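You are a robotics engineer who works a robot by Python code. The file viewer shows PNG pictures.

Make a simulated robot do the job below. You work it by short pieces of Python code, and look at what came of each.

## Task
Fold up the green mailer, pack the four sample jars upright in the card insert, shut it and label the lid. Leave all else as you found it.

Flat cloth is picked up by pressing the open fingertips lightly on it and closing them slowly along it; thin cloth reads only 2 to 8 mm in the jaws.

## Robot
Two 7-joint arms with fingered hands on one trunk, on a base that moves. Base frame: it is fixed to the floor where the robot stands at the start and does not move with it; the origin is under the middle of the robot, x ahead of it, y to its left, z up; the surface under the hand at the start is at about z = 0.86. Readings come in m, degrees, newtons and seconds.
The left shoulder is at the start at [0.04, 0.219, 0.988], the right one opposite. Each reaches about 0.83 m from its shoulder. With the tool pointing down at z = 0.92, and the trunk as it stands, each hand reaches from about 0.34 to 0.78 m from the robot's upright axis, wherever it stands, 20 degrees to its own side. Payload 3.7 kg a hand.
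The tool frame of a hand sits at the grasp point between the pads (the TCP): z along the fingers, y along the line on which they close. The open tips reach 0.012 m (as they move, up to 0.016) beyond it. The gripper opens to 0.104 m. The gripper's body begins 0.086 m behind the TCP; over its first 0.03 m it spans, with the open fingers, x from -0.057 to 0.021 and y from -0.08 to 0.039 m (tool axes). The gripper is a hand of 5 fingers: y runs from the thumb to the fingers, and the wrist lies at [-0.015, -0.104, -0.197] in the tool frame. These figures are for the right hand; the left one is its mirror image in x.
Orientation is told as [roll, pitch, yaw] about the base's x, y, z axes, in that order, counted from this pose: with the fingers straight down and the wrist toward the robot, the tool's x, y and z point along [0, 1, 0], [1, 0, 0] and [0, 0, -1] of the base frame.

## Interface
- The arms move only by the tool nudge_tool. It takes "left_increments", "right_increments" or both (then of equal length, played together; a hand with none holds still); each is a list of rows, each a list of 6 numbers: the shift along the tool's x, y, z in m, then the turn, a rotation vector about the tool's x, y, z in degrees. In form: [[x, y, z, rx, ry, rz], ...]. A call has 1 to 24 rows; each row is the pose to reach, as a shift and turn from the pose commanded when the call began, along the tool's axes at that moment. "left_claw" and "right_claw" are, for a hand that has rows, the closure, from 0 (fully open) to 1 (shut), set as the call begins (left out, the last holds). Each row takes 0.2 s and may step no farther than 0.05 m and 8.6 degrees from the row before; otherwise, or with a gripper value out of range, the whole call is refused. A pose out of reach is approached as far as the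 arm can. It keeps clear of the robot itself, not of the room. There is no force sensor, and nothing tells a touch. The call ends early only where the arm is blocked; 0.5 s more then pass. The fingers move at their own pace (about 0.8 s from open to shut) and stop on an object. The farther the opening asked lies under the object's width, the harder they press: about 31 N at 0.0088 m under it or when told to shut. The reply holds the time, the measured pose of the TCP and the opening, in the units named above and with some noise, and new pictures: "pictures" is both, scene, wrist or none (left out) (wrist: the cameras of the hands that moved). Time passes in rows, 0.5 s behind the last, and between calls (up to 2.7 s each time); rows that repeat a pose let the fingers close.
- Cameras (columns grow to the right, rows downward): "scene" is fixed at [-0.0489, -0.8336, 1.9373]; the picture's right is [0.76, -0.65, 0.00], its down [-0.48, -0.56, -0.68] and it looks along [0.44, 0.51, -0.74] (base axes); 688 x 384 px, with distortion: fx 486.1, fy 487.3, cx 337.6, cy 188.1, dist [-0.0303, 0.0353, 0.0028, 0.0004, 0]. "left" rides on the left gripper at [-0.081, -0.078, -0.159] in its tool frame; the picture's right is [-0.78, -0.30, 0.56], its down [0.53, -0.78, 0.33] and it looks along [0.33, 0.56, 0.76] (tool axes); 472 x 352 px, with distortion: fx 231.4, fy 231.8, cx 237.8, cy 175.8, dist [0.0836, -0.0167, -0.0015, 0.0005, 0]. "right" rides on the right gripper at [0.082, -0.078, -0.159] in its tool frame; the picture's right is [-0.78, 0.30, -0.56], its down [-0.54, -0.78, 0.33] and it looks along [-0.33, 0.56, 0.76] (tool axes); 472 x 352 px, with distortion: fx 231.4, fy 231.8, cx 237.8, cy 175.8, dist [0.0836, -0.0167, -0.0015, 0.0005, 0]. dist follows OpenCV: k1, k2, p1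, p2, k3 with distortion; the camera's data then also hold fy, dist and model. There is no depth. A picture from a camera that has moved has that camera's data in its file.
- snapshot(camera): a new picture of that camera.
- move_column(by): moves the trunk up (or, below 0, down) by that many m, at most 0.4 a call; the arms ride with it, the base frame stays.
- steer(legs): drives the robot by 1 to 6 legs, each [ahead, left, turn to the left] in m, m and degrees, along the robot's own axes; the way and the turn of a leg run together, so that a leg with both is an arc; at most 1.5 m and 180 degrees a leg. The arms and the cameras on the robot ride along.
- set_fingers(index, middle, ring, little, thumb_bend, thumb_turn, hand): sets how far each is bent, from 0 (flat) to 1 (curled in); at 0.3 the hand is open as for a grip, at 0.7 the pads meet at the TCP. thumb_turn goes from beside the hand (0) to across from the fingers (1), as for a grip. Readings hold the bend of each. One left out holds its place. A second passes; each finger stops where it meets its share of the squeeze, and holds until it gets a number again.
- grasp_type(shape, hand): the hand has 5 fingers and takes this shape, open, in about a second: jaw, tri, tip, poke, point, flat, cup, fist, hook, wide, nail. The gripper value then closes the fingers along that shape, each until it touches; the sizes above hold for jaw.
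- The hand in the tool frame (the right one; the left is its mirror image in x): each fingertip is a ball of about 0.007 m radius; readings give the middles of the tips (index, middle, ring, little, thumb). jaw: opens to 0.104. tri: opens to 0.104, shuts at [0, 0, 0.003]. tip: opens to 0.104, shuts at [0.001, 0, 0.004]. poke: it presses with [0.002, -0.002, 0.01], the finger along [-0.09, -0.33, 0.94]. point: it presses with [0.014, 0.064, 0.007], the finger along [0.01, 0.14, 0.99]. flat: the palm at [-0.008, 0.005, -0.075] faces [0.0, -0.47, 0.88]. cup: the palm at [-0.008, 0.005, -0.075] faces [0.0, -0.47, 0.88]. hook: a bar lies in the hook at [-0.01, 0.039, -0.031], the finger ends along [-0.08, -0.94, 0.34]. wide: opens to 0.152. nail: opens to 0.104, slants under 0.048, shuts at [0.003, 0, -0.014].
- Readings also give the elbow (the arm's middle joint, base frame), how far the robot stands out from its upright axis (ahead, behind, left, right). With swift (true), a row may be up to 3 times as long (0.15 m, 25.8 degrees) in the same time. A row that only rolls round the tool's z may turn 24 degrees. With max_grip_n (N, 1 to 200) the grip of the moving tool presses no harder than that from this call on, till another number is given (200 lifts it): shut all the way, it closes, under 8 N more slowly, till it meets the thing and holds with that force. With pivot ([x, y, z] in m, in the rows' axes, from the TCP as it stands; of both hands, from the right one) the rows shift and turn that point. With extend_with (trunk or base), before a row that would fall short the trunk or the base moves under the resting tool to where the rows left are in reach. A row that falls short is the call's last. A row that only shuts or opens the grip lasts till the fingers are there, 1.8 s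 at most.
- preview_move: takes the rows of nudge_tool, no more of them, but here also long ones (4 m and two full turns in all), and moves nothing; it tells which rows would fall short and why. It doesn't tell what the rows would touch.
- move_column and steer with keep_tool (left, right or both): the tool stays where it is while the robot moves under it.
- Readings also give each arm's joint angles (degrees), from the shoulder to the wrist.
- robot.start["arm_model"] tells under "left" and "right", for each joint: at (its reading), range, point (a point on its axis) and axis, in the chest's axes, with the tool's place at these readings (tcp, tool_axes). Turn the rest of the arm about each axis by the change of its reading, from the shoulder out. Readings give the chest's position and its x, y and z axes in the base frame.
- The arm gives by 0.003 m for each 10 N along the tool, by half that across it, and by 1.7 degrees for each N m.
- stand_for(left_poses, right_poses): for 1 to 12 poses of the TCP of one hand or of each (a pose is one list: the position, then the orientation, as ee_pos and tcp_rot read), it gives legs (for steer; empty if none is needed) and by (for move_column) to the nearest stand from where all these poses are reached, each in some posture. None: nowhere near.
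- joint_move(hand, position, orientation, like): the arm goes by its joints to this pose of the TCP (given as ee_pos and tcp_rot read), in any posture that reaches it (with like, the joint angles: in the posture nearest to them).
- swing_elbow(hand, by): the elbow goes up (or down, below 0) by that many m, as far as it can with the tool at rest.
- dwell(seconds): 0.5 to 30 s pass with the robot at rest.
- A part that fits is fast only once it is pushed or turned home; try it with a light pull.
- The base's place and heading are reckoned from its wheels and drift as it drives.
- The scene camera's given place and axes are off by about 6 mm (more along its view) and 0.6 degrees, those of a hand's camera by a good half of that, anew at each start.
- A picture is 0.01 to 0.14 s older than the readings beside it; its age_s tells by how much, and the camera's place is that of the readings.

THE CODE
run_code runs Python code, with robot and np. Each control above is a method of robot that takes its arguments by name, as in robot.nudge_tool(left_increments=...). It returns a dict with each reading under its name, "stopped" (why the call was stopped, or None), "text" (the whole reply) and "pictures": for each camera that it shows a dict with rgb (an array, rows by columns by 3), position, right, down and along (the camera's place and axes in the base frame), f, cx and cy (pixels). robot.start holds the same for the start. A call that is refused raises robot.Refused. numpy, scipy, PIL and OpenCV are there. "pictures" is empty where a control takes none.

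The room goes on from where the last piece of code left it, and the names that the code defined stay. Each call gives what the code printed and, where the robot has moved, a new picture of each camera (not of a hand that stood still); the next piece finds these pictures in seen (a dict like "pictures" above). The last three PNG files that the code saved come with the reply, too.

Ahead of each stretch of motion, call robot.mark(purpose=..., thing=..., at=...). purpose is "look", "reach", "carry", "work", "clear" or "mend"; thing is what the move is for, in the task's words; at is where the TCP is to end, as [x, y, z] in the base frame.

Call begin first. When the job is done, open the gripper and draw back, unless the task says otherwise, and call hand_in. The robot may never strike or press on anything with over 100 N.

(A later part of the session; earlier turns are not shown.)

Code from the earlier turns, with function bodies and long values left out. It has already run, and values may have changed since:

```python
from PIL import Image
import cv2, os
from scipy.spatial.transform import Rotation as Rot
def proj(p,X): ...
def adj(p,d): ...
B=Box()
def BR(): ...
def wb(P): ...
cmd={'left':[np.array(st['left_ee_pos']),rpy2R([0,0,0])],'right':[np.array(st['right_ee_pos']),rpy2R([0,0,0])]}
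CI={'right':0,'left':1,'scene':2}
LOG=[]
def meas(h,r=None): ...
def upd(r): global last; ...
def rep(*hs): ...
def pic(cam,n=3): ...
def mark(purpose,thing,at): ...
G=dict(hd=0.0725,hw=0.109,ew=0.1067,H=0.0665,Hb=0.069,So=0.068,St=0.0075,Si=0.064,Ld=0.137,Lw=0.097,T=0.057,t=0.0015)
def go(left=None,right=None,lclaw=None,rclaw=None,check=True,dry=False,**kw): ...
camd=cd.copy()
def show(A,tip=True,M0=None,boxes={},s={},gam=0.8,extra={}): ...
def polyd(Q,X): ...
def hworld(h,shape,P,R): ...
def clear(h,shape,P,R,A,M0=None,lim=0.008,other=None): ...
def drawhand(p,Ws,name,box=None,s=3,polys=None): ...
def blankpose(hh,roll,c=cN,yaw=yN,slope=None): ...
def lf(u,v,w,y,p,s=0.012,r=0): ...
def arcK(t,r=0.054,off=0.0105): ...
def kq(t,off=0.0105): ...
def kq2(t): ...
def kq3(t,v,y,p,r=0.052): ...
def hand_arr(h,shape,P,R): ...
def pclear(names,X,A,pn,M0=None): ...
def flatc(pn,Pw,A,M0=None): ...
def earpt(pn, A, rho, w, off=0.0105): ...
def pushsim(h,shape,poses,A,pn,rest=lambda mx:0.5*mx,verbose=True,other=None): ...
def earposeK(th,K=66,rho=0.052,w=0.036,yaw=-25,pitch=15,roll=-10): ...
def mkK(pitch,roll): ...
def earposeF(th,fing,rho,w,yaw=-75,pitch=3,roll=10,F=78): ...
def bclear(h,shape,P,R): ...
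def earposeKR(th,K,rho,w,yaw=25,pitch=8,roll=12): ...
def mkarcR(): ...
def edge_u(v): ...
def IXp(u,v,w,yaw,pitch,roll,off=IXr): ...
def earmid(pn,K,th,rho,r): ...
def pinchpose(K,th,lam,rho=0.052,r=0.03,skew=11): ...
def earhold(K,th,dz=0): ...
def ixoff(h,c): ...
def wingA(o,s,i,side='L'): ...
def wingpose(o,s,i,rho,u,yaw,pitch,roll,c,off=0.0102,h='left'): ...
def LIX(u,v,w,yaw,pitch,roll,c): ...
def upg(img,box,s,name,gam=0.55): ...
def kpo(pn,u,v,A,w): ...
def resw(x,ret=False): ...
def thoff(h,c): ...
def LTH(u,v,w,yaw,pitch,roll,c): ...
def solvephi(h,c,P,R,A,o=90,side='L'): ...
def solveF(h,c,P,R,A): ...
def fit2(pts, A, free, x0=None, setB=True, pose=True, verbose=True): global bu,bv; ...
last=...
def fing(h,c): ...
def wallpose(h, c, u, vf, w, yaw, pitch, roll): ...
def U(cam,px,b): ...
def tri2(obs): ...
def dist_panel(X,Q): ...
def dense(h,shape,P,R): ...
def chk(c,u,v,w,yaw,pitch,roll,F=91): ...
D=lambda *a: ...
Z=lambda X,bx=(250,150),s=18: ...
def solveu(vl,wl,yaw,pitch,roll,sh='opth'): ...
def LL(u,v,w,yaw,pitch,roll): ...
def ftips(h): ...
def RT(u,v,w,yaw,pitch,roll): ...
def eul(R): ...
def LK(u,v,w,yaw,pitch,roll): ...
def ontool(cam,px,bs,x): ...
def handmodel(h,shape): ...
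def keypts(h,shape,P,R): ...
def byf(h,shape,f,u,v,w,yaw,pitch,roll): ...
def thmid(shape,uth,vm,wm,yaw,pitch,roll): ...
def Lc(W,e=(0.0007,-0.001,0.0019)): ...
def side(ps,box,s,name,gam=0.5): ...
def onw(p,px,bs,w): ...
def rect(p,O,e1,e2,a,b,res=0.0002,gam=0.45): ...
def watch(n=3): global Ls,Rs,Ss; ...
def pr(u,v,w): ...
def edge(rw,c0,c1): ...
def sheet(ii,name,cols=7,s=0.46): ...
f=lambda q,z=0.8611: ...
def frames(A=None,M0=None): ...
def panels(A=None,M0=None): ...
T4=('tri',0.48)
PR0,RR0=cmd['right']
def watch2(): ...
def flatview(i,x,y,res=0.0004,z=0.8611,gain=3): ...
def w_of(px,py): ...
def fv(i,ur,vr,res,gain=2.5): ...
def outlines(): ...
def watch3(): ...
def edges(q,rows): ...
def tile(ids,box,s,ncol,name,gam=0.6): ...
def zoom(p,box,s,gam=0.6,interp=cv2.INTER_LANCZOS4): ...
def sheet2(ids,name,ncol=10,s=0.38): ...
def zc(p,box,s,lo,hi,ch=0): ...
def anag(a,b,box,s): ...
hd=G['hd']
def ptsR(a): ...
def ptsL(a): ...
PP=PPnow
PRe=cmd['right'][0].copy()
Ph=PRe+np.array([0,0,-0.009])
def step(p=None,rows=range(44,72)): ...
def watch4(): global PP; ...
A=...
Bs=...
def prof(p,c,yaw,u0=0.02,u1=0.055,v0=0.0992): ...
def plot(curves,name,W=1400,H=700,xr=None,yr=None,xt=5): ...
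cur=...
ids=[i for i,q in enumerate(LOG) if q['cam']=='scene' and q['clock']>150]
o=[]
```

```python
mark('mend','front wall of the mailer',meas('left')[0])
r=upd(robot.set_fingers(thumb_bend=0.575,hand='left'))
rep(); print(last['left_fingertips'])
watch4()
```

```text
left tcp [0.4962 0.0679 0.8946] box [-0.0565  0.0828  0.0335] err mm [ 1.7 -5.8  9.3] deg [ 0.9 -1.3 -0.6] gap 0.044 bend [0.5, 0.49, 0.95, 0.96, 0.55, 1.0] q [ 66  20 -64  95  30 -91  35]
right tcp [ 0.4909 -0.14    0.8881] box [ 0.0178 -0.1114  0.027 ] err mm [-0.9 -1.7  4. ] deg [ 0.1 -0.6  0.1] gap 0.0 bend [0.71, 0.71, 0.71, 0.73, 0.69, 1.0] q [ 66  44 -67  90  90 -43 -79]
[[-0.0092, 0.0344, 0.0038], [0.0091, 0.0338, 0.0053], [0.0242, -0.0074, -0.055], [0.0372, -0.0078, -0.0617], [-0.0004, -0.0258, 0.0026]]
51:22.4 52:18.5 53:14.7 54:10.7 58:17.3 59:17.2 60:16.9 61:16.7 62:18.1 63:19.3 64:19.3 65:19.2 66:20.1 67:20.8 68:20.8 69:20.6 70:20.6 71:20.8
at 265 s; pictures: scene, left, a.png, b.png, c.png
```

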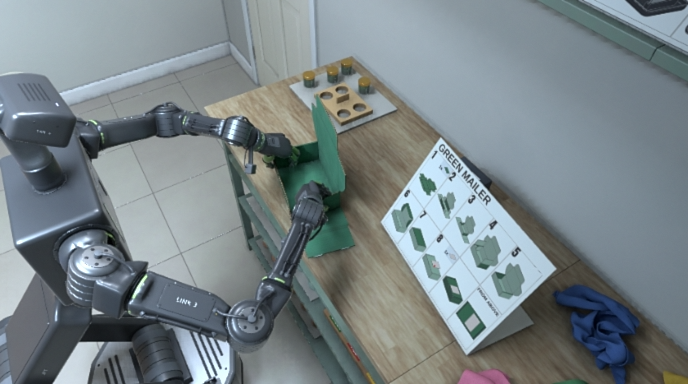

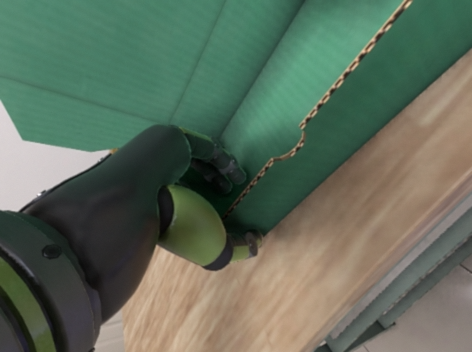

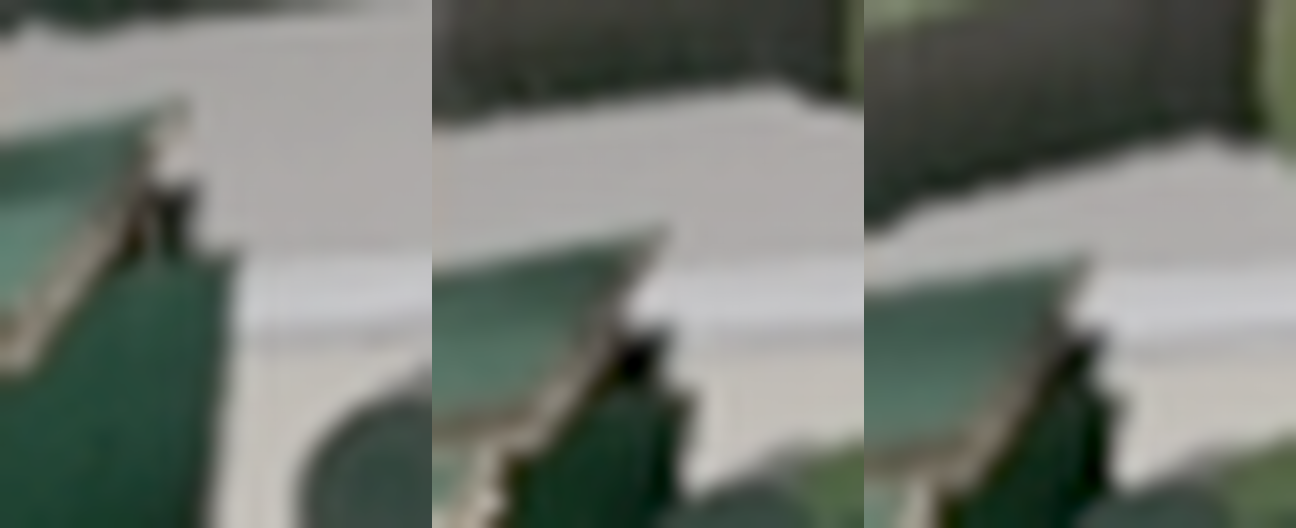

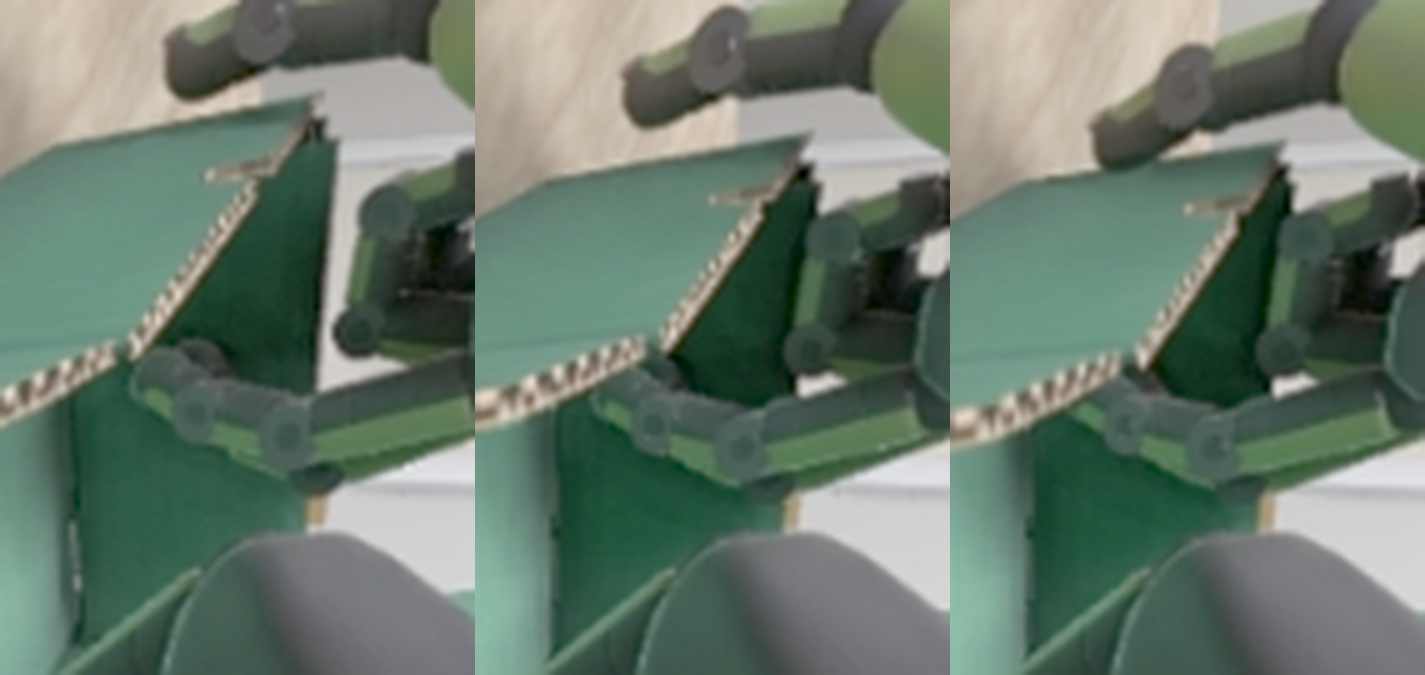

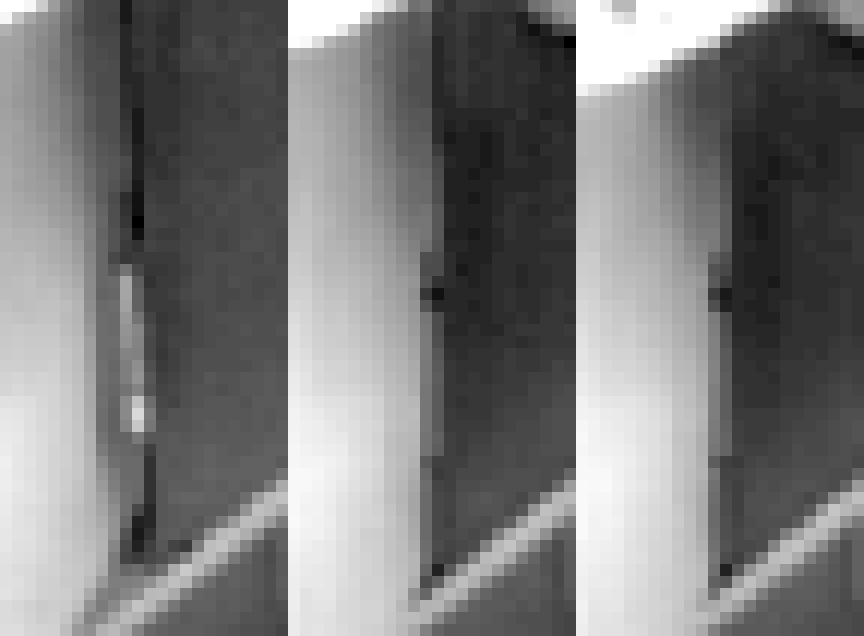

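```python
def about(P,R,piv,axis,deg):
    Q=Rot.from_rotvec(np.asarray(axis)*np.radians(deg)).as_matrix(); return piv+Q@(P-piv),Q@R
P0,R0=cmd['left']; kn=hworld('left',T4,P0,R0)['ring'][8,:3]
P1,R1=about(P0,R0,kn,BR()[:,0],1.2); P2,R2=about(P0,R0,kn,BR()[:,0],2.5)
W=[(P1+D(-0.0007,0.0007,-0.0048),R1,1),(P2+D(-0.0015,0.0014,-0.0095),R2,1),(P2+D(-0.0015,0.0014,-0.0095),R2,1)]
print(eul(R2),keypts('left',T4,*W[-1][:2]))
mark('work','left inner wall of the mailer',W[-1][0])
go(left=W,right=[(Ph,RR0,1),(Ph+np.array([0,0,0.004]),RR0,1),(PRe+np.array([0,0,-0.002]),RR0,1)])
print(keypts('left',T4,*meas('left')),last['left_fingertips'])
watch4()
```

```text
[-4.9 -1.2 20.3] {'th': [-0.094, 0.0958, 0.0121], 'ix': [-0.0269, 0.0827, 0.0068], 'mid': [-0.0254, 0.0985, 0.0127], 'rpip': [-0.0268, 0.1022, 0.0557], 'rdip': [-0.0547, 0.104, 0.055]}
left tcp [0.4982 0.0727 0.8817] box [-0.0564  0.088   0.0206] err mm [ 3.2 -3.8  6.5] deg [ 0.7 -0.7 -0.6] gap 0.0445 bend [0.5, 0.49, 0.95, 0.96, 0.57, 1.0] q [ 65  20 -66  94  28 -92  35]
right tcp [ 0.4922 -0.1408  0.8918] box [ 0.0193 -0.1117  0.0307] err mm [ 0.6 -1.9  0.7] deg [-0.4  0.1  0.1] gap 0.0 bend [0.71, 0.71, 0.71, 0.73, 0.69, 1.0] q [ 66  44 -67  90  90 -44 -78]
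{'th': [-0.0908, 0.0924, 0.0182], 'ix': [-0.0237, 0.0786, 0.0136], 'mid': [-0.0221, 0.0944, 0.0197], 'rpip': [-0.0239, 0.0976, 0.0626], 'rdip': [-0.0519, 0.0997, 0.0616]} [[-0.0092, 0.0344, 0.0038], [0.0091, 0.0338, 0.0053], [0.025, -0.0081, -0.0564], [0.0372, -0.0078, -0.0617], [-0.0001, -0.025, 0.0034]]
66:17.3 67:17.3
at 266 s; pictures: scene, left, a.png, b.png, c.png
```

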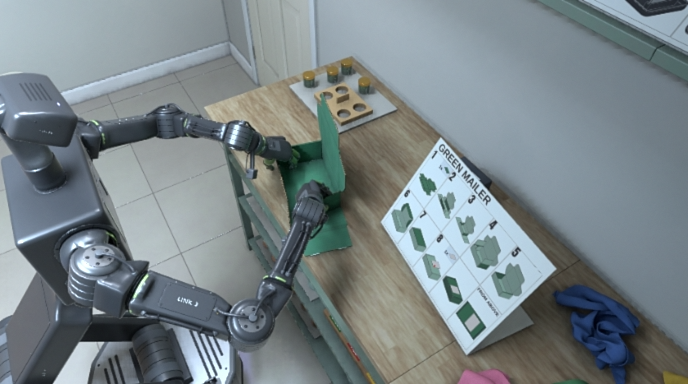

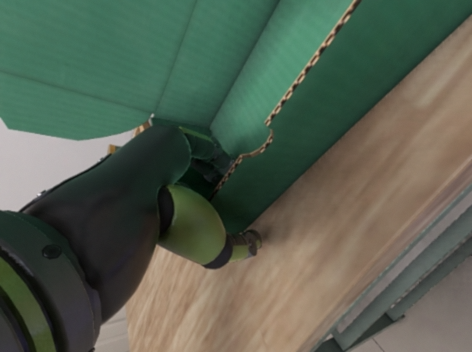

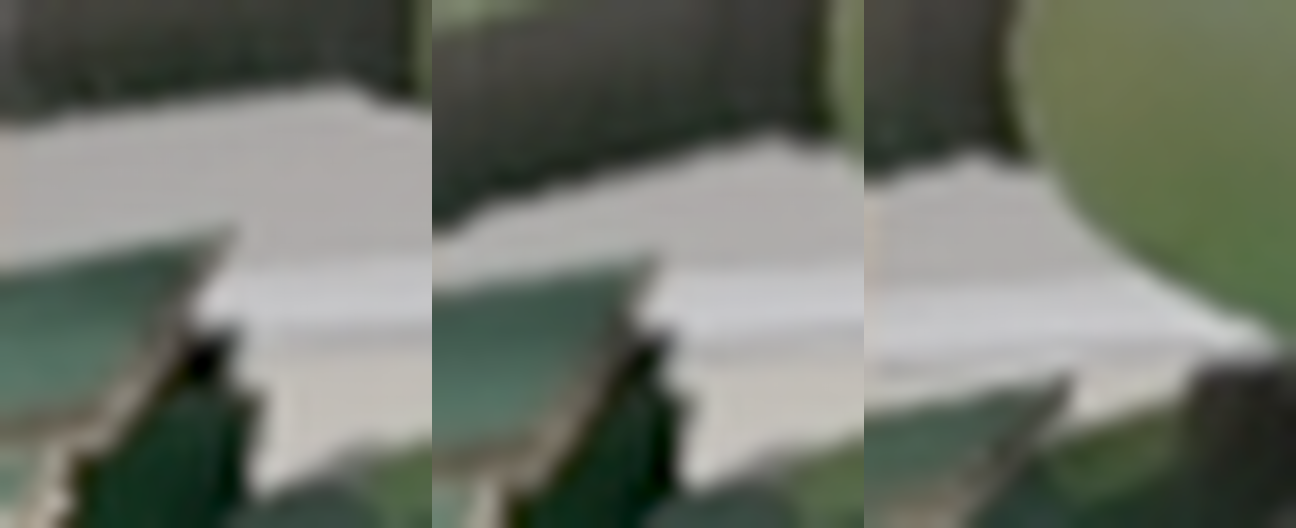

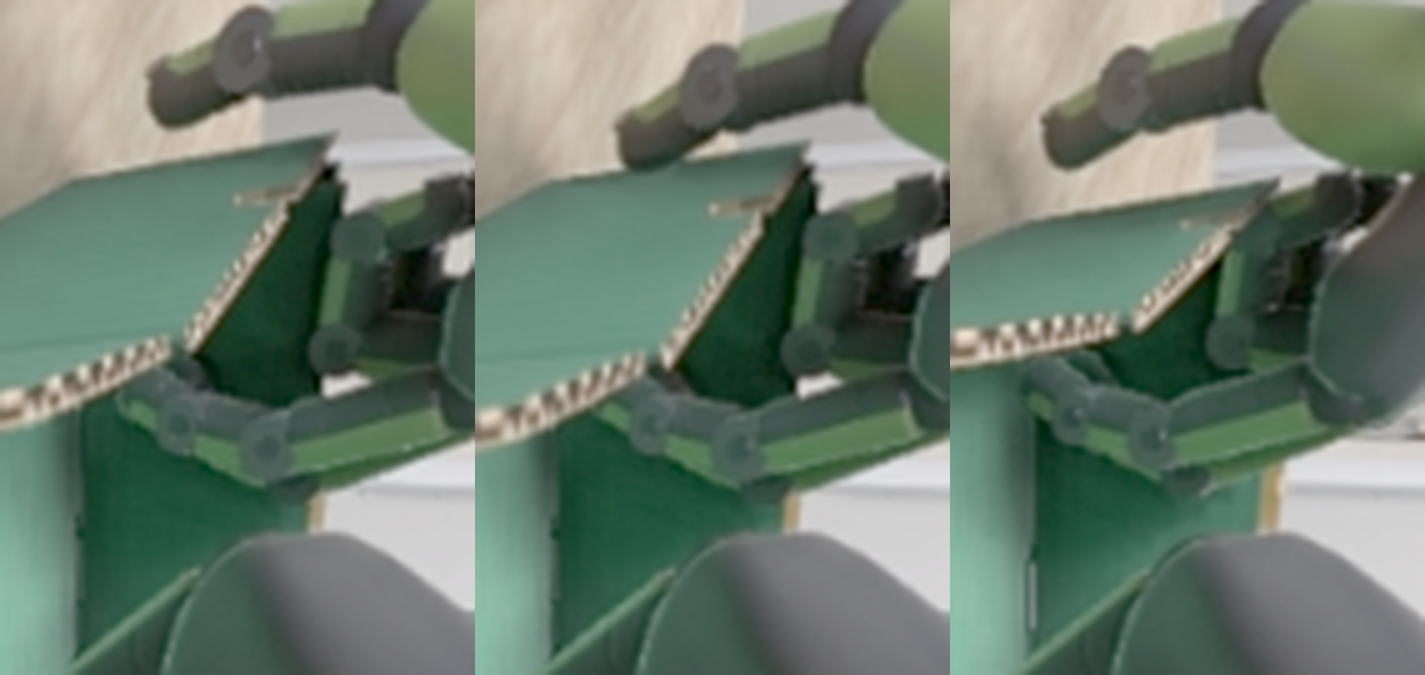

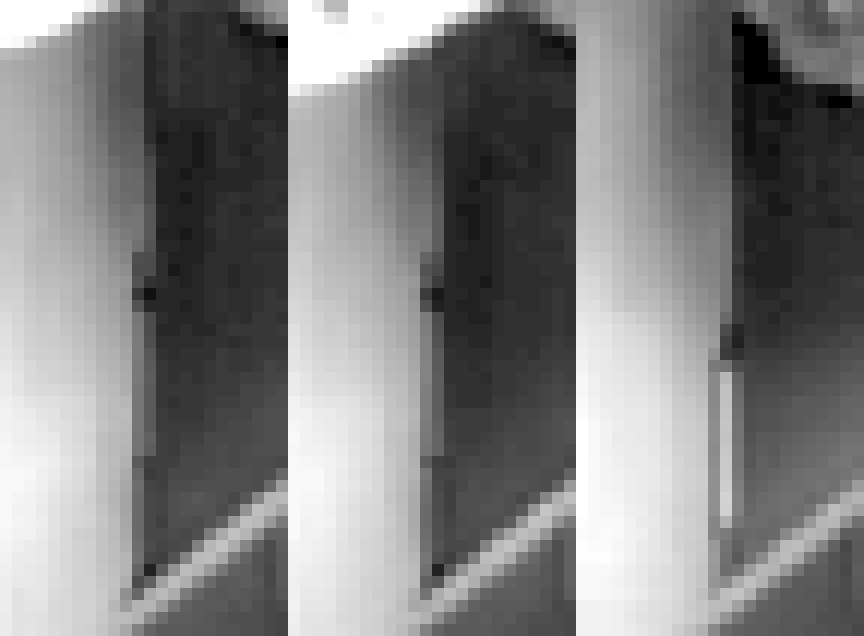

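```python
PP['scene']=pic('scene',8)
Image.fromarray(zoom(PP['right'],(0,30,340,352),4,0.6)).save('a.png')
Image.fromarray(zoom(PP['left'],(0,0,472,352),3,0.7)).save('b.png')
Image.fromarray(zoom(PP['scene'],(230,80,380,270),6,0.7)).save('c.png')
```

```text
at 266 s; pictures: a.png, b.png, c.png
```

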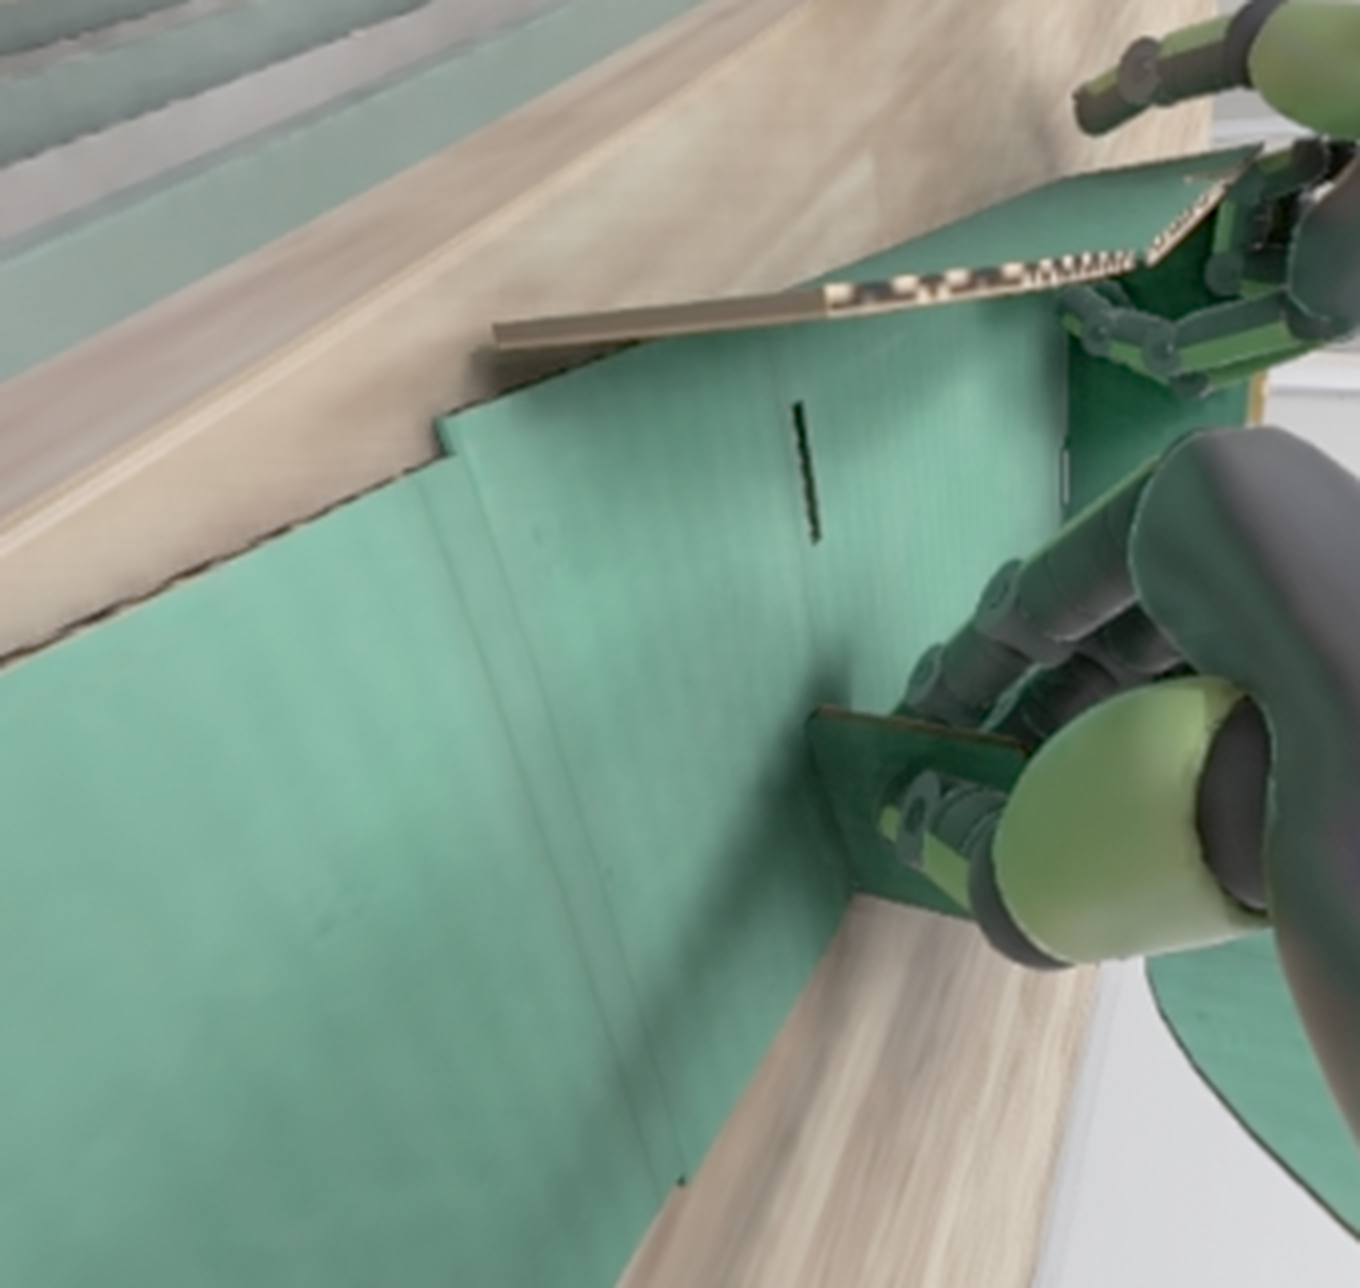

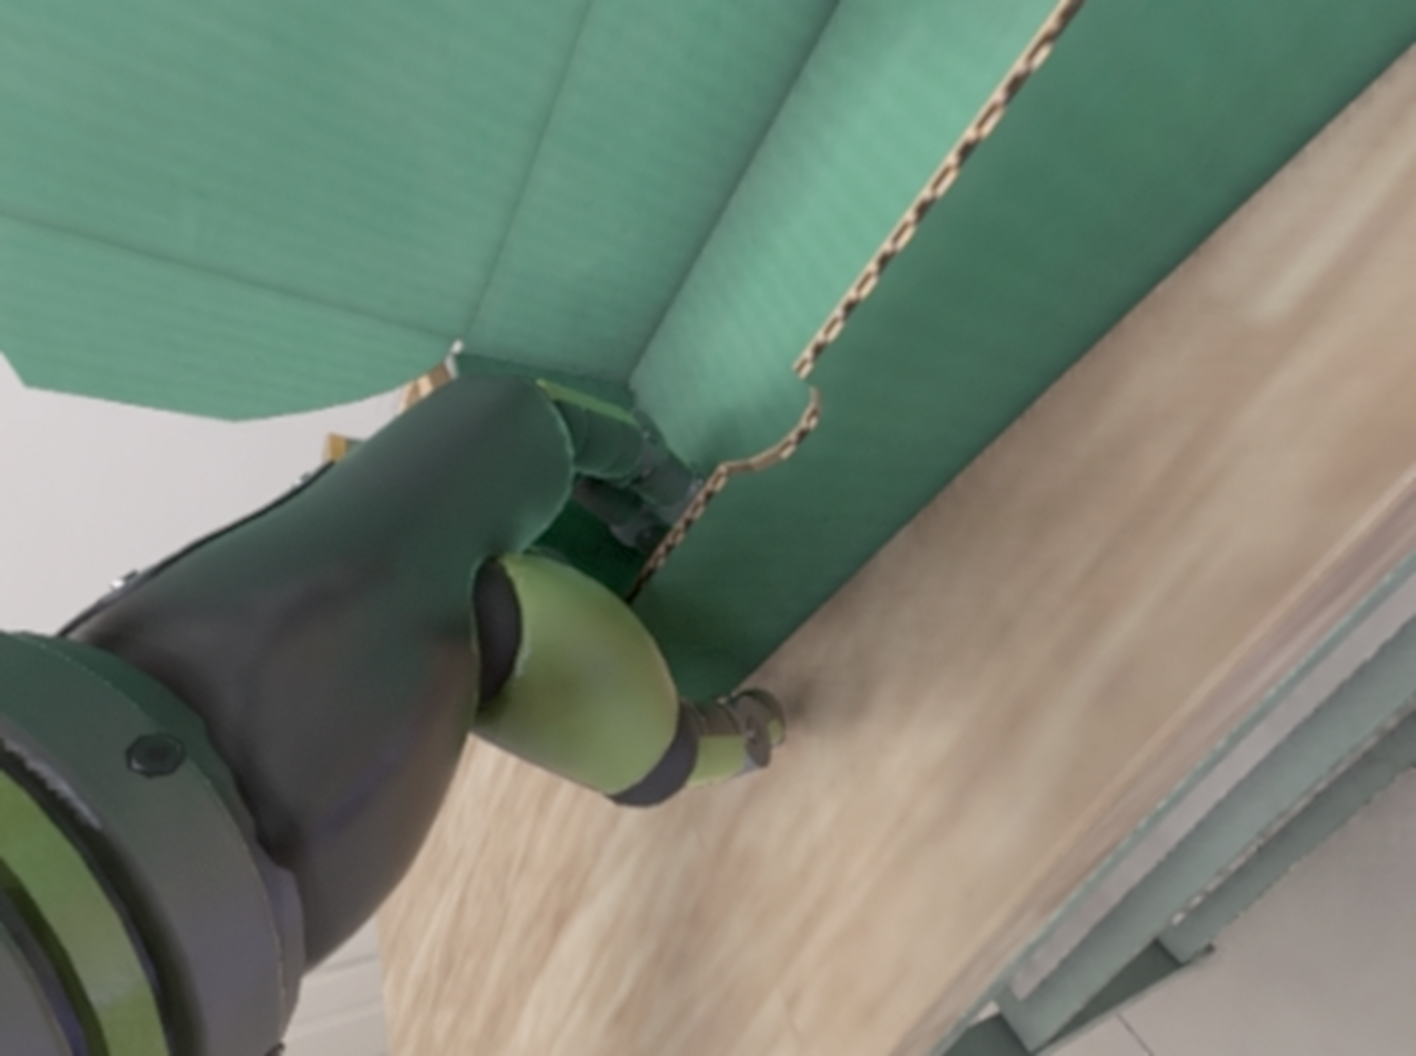

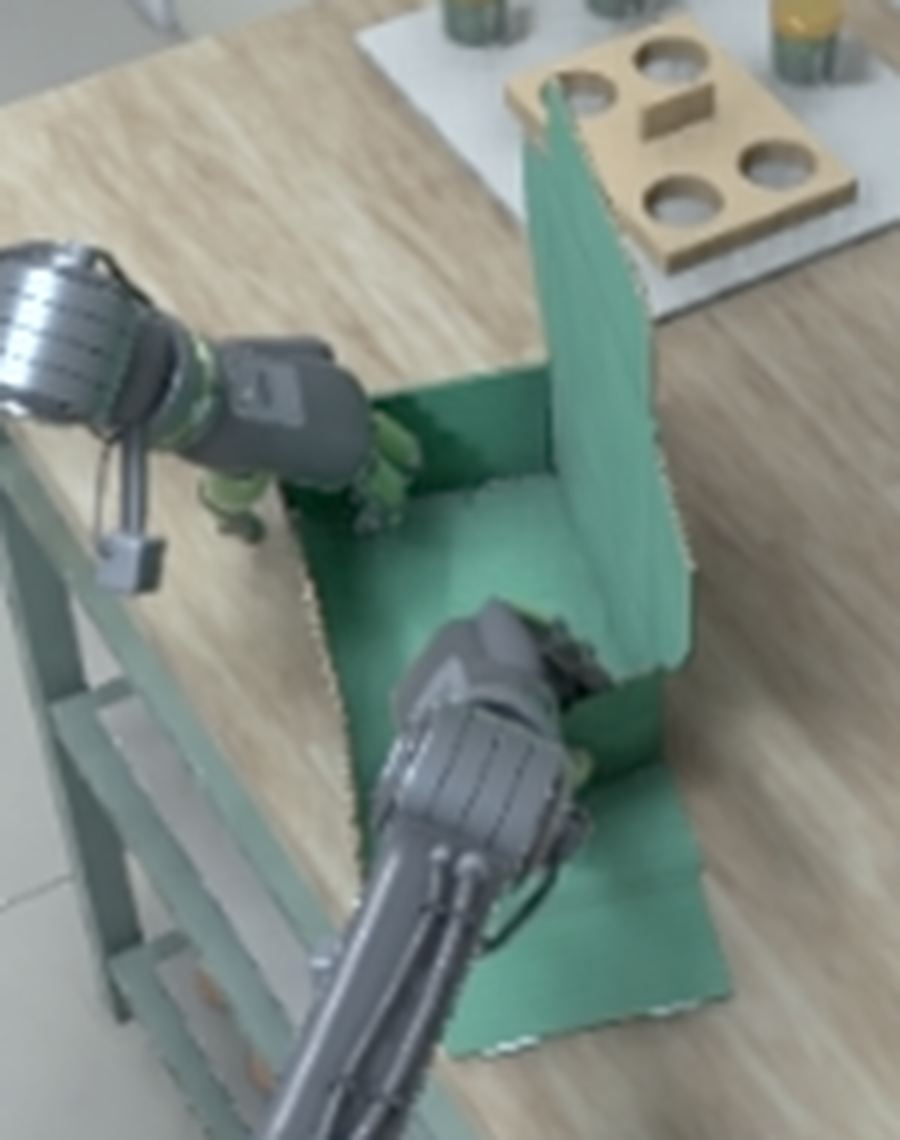

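```python
A=fit2(ptsR([(1064,178),(1262,143),(493,324),(824,285),(438,417),(683,1184),(853,893),(1144,250)])+ptsL([(794,370),(718,463)])+[('left','K',hd+G['Hb'],0.0965,0,(461,345))],A,['F','eFR','K'])
print('now',keypts('left',T4,*meas('left'))); rep(); print(eul(cmd['left'][1]),keypts('left',T4,*cmd['left']))
Wd=hworld('left',T4,*meas('left'))
for k in ('ring','little','middle'): print(k,np.round(np.c_[np.array([wb(x) for x in Wd[k][:,:3]]),Wd[k][:,3]],4)[::2].tolist())
A.update(sL=90,iL=90)
show(A,gam=0.7,boxes={'right':(180,10,370,180),'left':(130,80,320,260)},s={'right':6,'left':6})
Bs['now2']=(B.c.copy(),B.yaw)
for k,p in (('328',LOG[328]),('331',LOG[331]),('now',LOG[338]),('now2',LOG[-1])):
    ww,g=prof(p,*Bs[k],u0=0.028,u1=0.05); G_=g[:,1]; d=np.gradient(G_); 
    i1=np.argmax(d*(ww>0.06)); i0=np.argmin(d*(ww<0.012)*(ww>-0.008)); print(k,round(ww[i0]*1000,1),round(ww[i1]*1000,1))
```

```text
d [7.9 1.8] -3.35 {'F': np.float64(83.0), 'eFR': np.float64(-7.1), 'K': np.float64(94.0)} res [0.7 1.2 2.8 3.3 6.8 3.3 2.  2.6 4.1 3.6 1.9] B [ 0.5248 -0.0284  0.8611] -25.75
now {'th': [-0.1024, 0.0819, 0.0182], 'ix': [-0.0346, 0.0721, 0.0136], 'mid': [-0.034, 0.0879, 0.0197], 'rpip': [-0.036, 0.091, 0.0626], 'rdip': [-0.064, 0.0915, 0.0616]}
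left tcp [0.4982 0.0727 0.8817] box [-0.0679  0.0796  0.0206] err mm [ 3.4 -3.6  6.5] deg [ 0.7 -0.6 -0.6] gap 0.0445 bend [0.5, 0.49, 0.95, 0.96, 0.57, 1.0] q [ 65  20 -66  94  28 -92  35]
right tcp [ 0.4922 -0.1408  0.8918] box [ 0.0195 -0.1154  0.0307] err mm [ 0.8 -1.9  0.7] deg [-0.4  0.1  0.1] gap 0.0 bend [0.71, 0.71, 0.71, 0.73, 0.69, 1.0] q [ 66  44 -67  90  90 -44 -78]
[-1.5 -1.2 20.3] {'th': [-0.1058, 0.0851, 0.0121], 'ix': [-0.038, 0.0759, 0.0068], 'mid': [-0.0375, 0.0919, 0.0127], 'rpip': [-0.039, 0.0955, 0.0557], 'rdip': [-0.0671, 0.0956, 0.055]}
ring [[-0.034, 0.0785, 0.1007, 0.0105], [-0.035, 0.0848, 0.0816, 0.0101], [-0.036, 0.091, 0.0626, 0.0097], [-0.05, 0.0913, 0.0621, 0.0096], [-0.064, 0.0915, 0.0616, 0.0095], [-0.0705, 0.0865, 0.073, 0.008]]
little [[-0.0364, 0.0934, 0.1096, 0.0105], [-0.0384, 0.0978, 0.0941, 0.0098], [-0.0404, 0.1022, 0.0787, 0.009], [-0.0529, 0.1012, 0.0772, 0.009], [-0.0655, 0.1001, 0.0756, 0.009], [-0.0736, 0.0947, 0.0857, 0.0078]]
middle [[-0.0337, 0.0631, 0.0905, 0.0105], [-0.0297, 0.0695, 0.0722, 0.0098], [-0.0257, 0.076, 0.0539, 0.009], [-0.0277, 0.0795, 0.0438, 0.0085], [-0.0297, 0.083, 0.0337, 0.008], [-0.0326, 0.0863, 0.0243, 0.0075]]
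328 0.8 72.8
331 -6.2 77.6
now -1.0 77.8
now2 1.6 77.6
at 266 s; pictures: a.png, b.png, c.png
```

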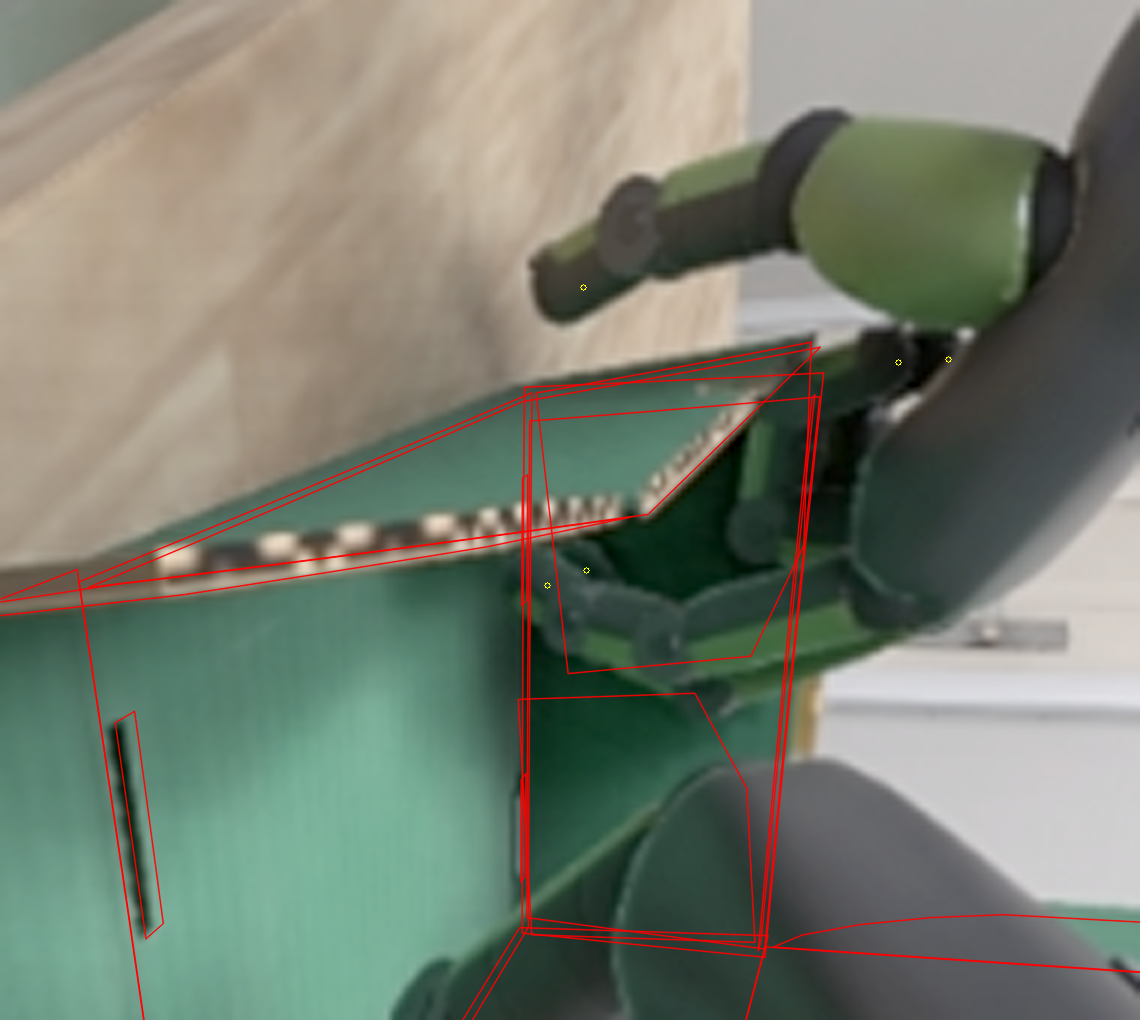

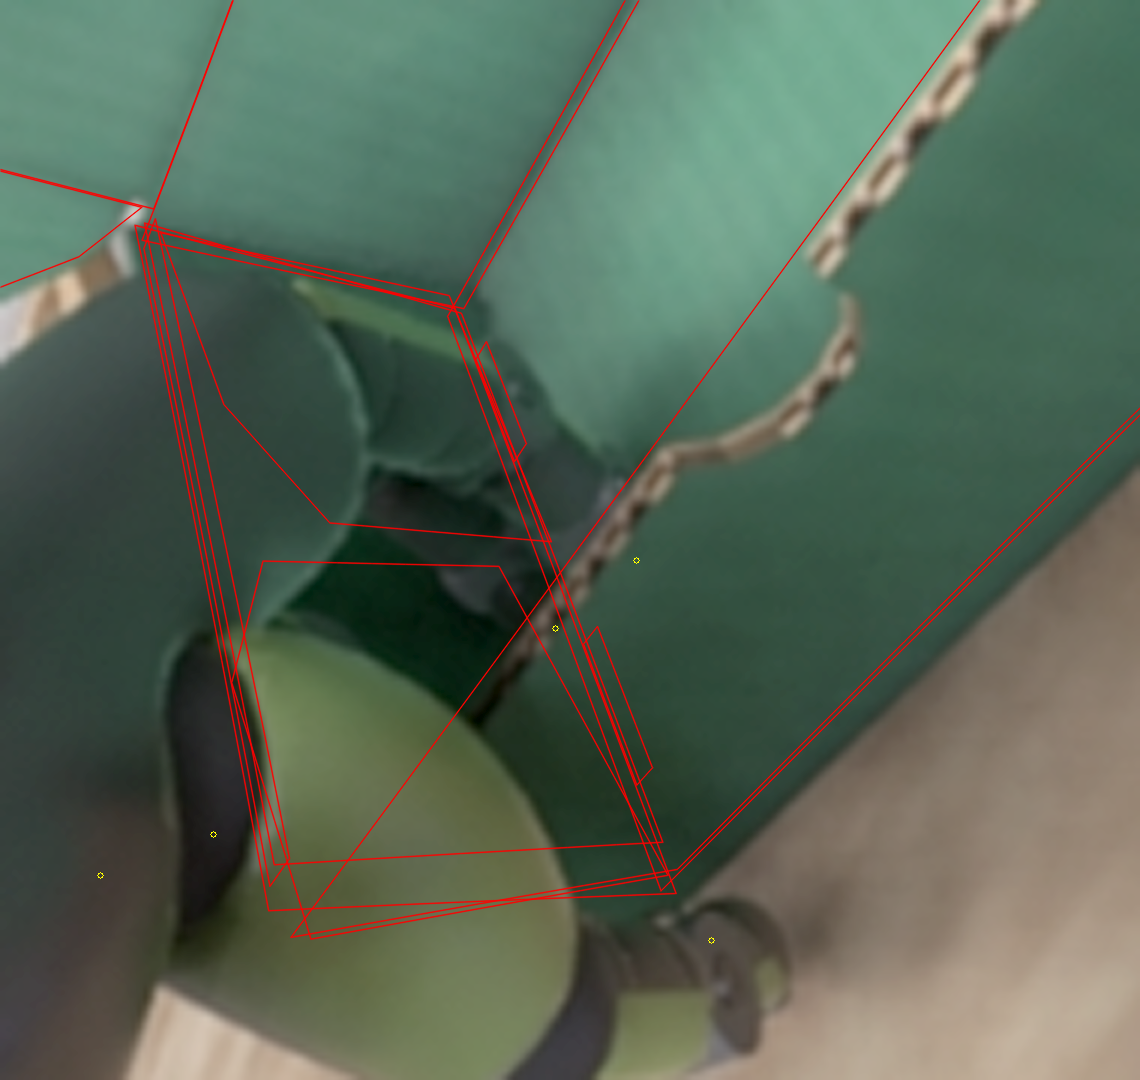

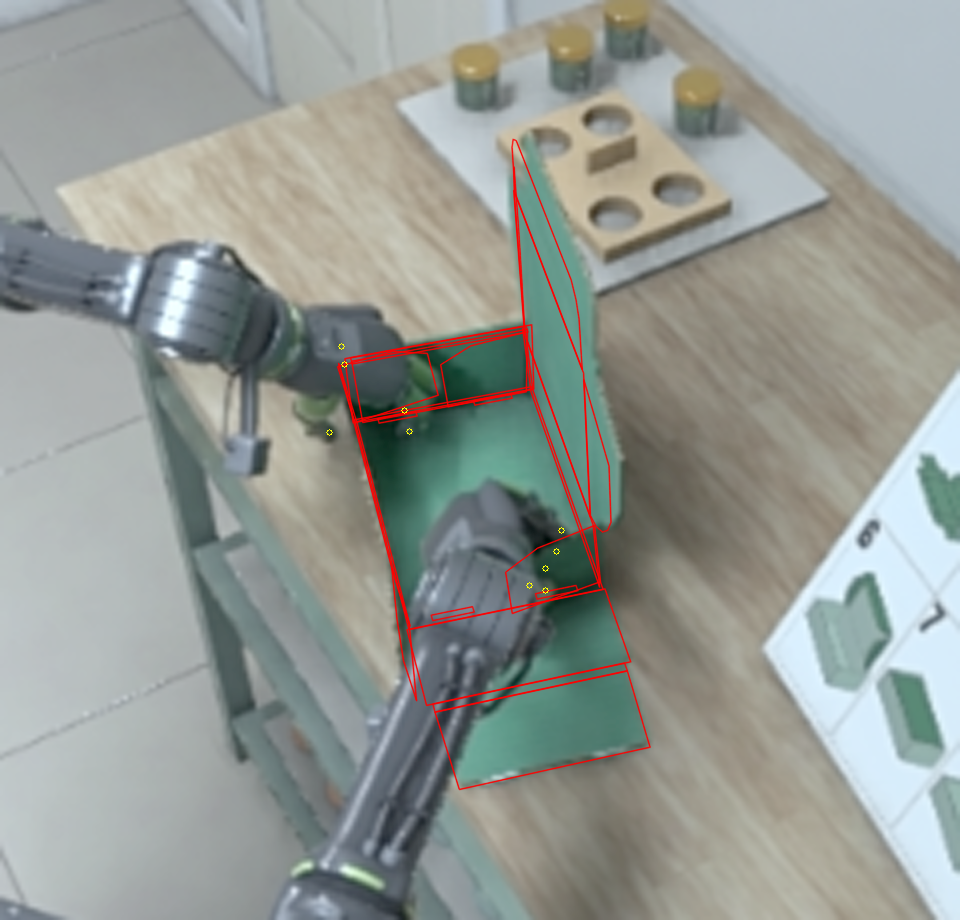

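```python
P0,R0=cmd['left']
W=[(P0+D(0.001,-0.003,0.002),R0,1),(P0+D(0.002,-0.0038,0.005),R0,1),(P0+D(0.002,-0.0045,0.0085),R0,1)]
mark('clear','left inner wall of the mailer',W[-1][0])
go(left=W)
print(keypts('left',T4,*meas('left')))
watch4()
```

```text
left tcp [0.4971 0.0699 0.8833] box [-0.0676  0.0766  0.0222] err mm [ 1.6 -2.1 -0.4] deg [ 0.1 -0.1 -0.3] gap 0.0445 bend [0.5, 0.48, 0.95, 0.96, 0.57, 1.0] q [ 67  20 -66  94  30 -92  35]
{'th': [-0.1022, 0.0787, 0.0201], 'ix': [-0.0344, 0.0692, 0.0149], 'mid': [-0.0338, 0.0851, 0.0209], 'rpip': [-0.0354, 0.0886, 0.0638], 'rdip': [-0.0634, 0.0889, 0.0631]}
66:17.0 67:17.3 68:17.1
at 267 s; pictures: scene, a.png, b.png, c.png
```

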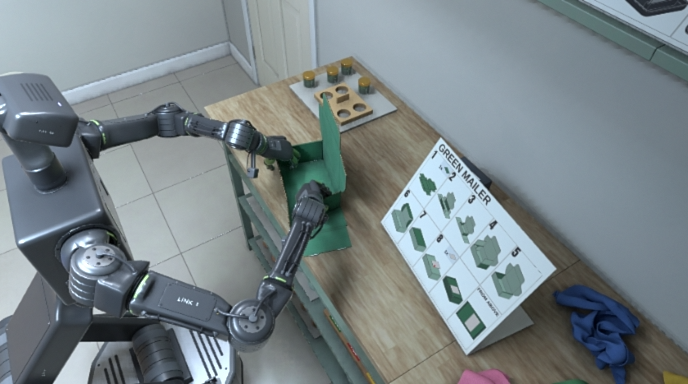

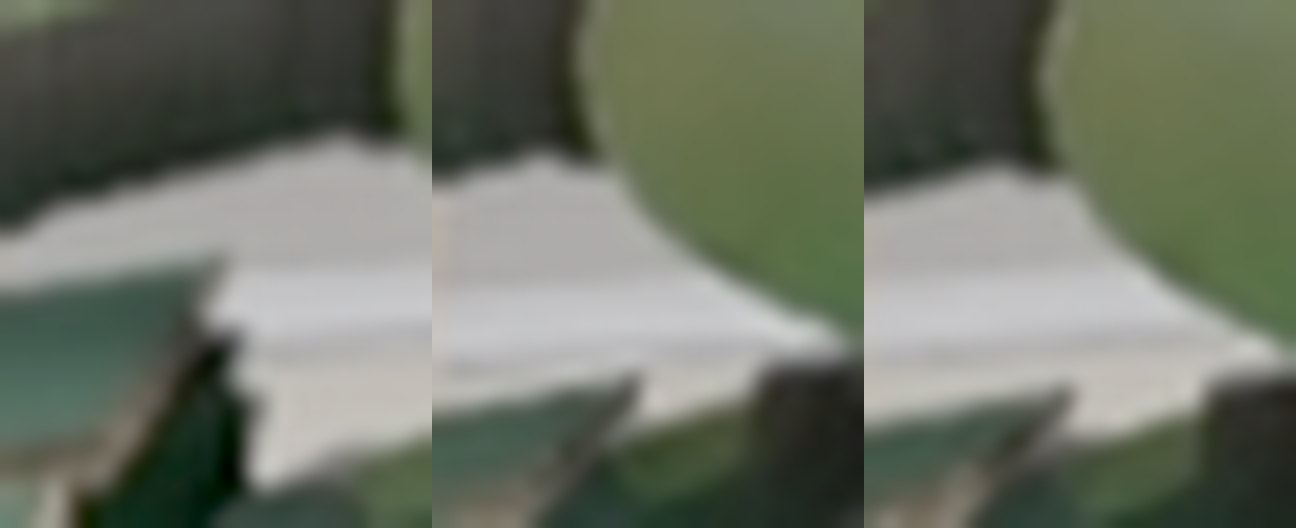

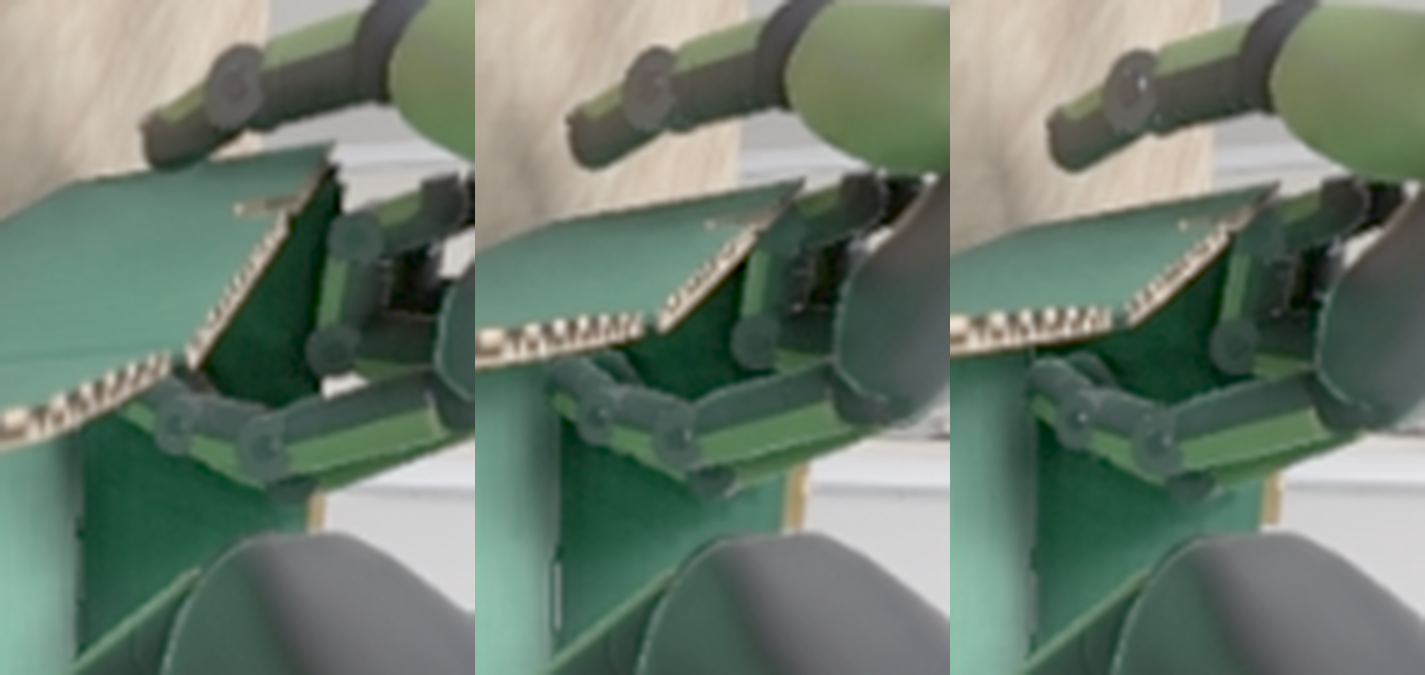

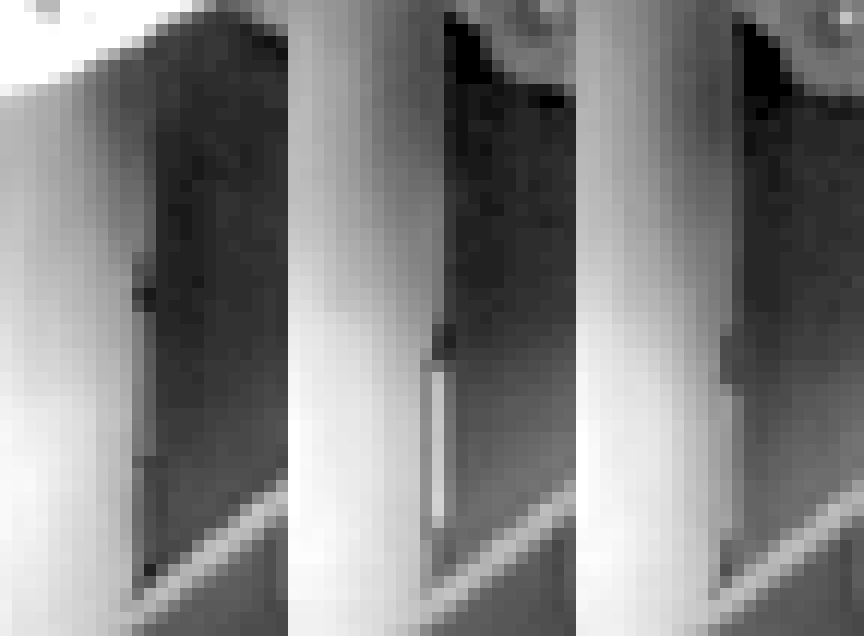

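```python
P0,R0=cmd['left']
W=[(P0+D(0.001,-0.002,0.006),R0,1),(P0+D(0.003,-0.005,0.022),R0,1)]
mark('clear','left inner wall of the mailer',W[-1][0])
go(left=W)
print(keypts('left',T4,*meas('left')))
watch4()
```

```text
left tcp [0.4979 0.0632 0.9068] box [-0.064   0.0709  0.0457] err mm [ 2.3 -2.7  1.1] deg [-0.1 -0.3 -0.2] gap 0.0445 bend [0.5, 0.49, 0.95, 0.96, 0.57, 1.0] q [ 69  19 -65  93  31 -94  35]
{'th': [-0.0986, 0.073, 0.0434], 'ix': [-0.0308, 0.0635, 0.0386], 'mid': [-0.0302, 0.0795, 0.0445], 'rpip': [-0.032, 0.0832, 0.0874], 'rdip': [-0.06, 0.0834, 0.0865]}
55:27.4 56:23.2 57:18.3 58:13.6
at 268 s; pictures: scene, left, a.png, b.png, c.png
```

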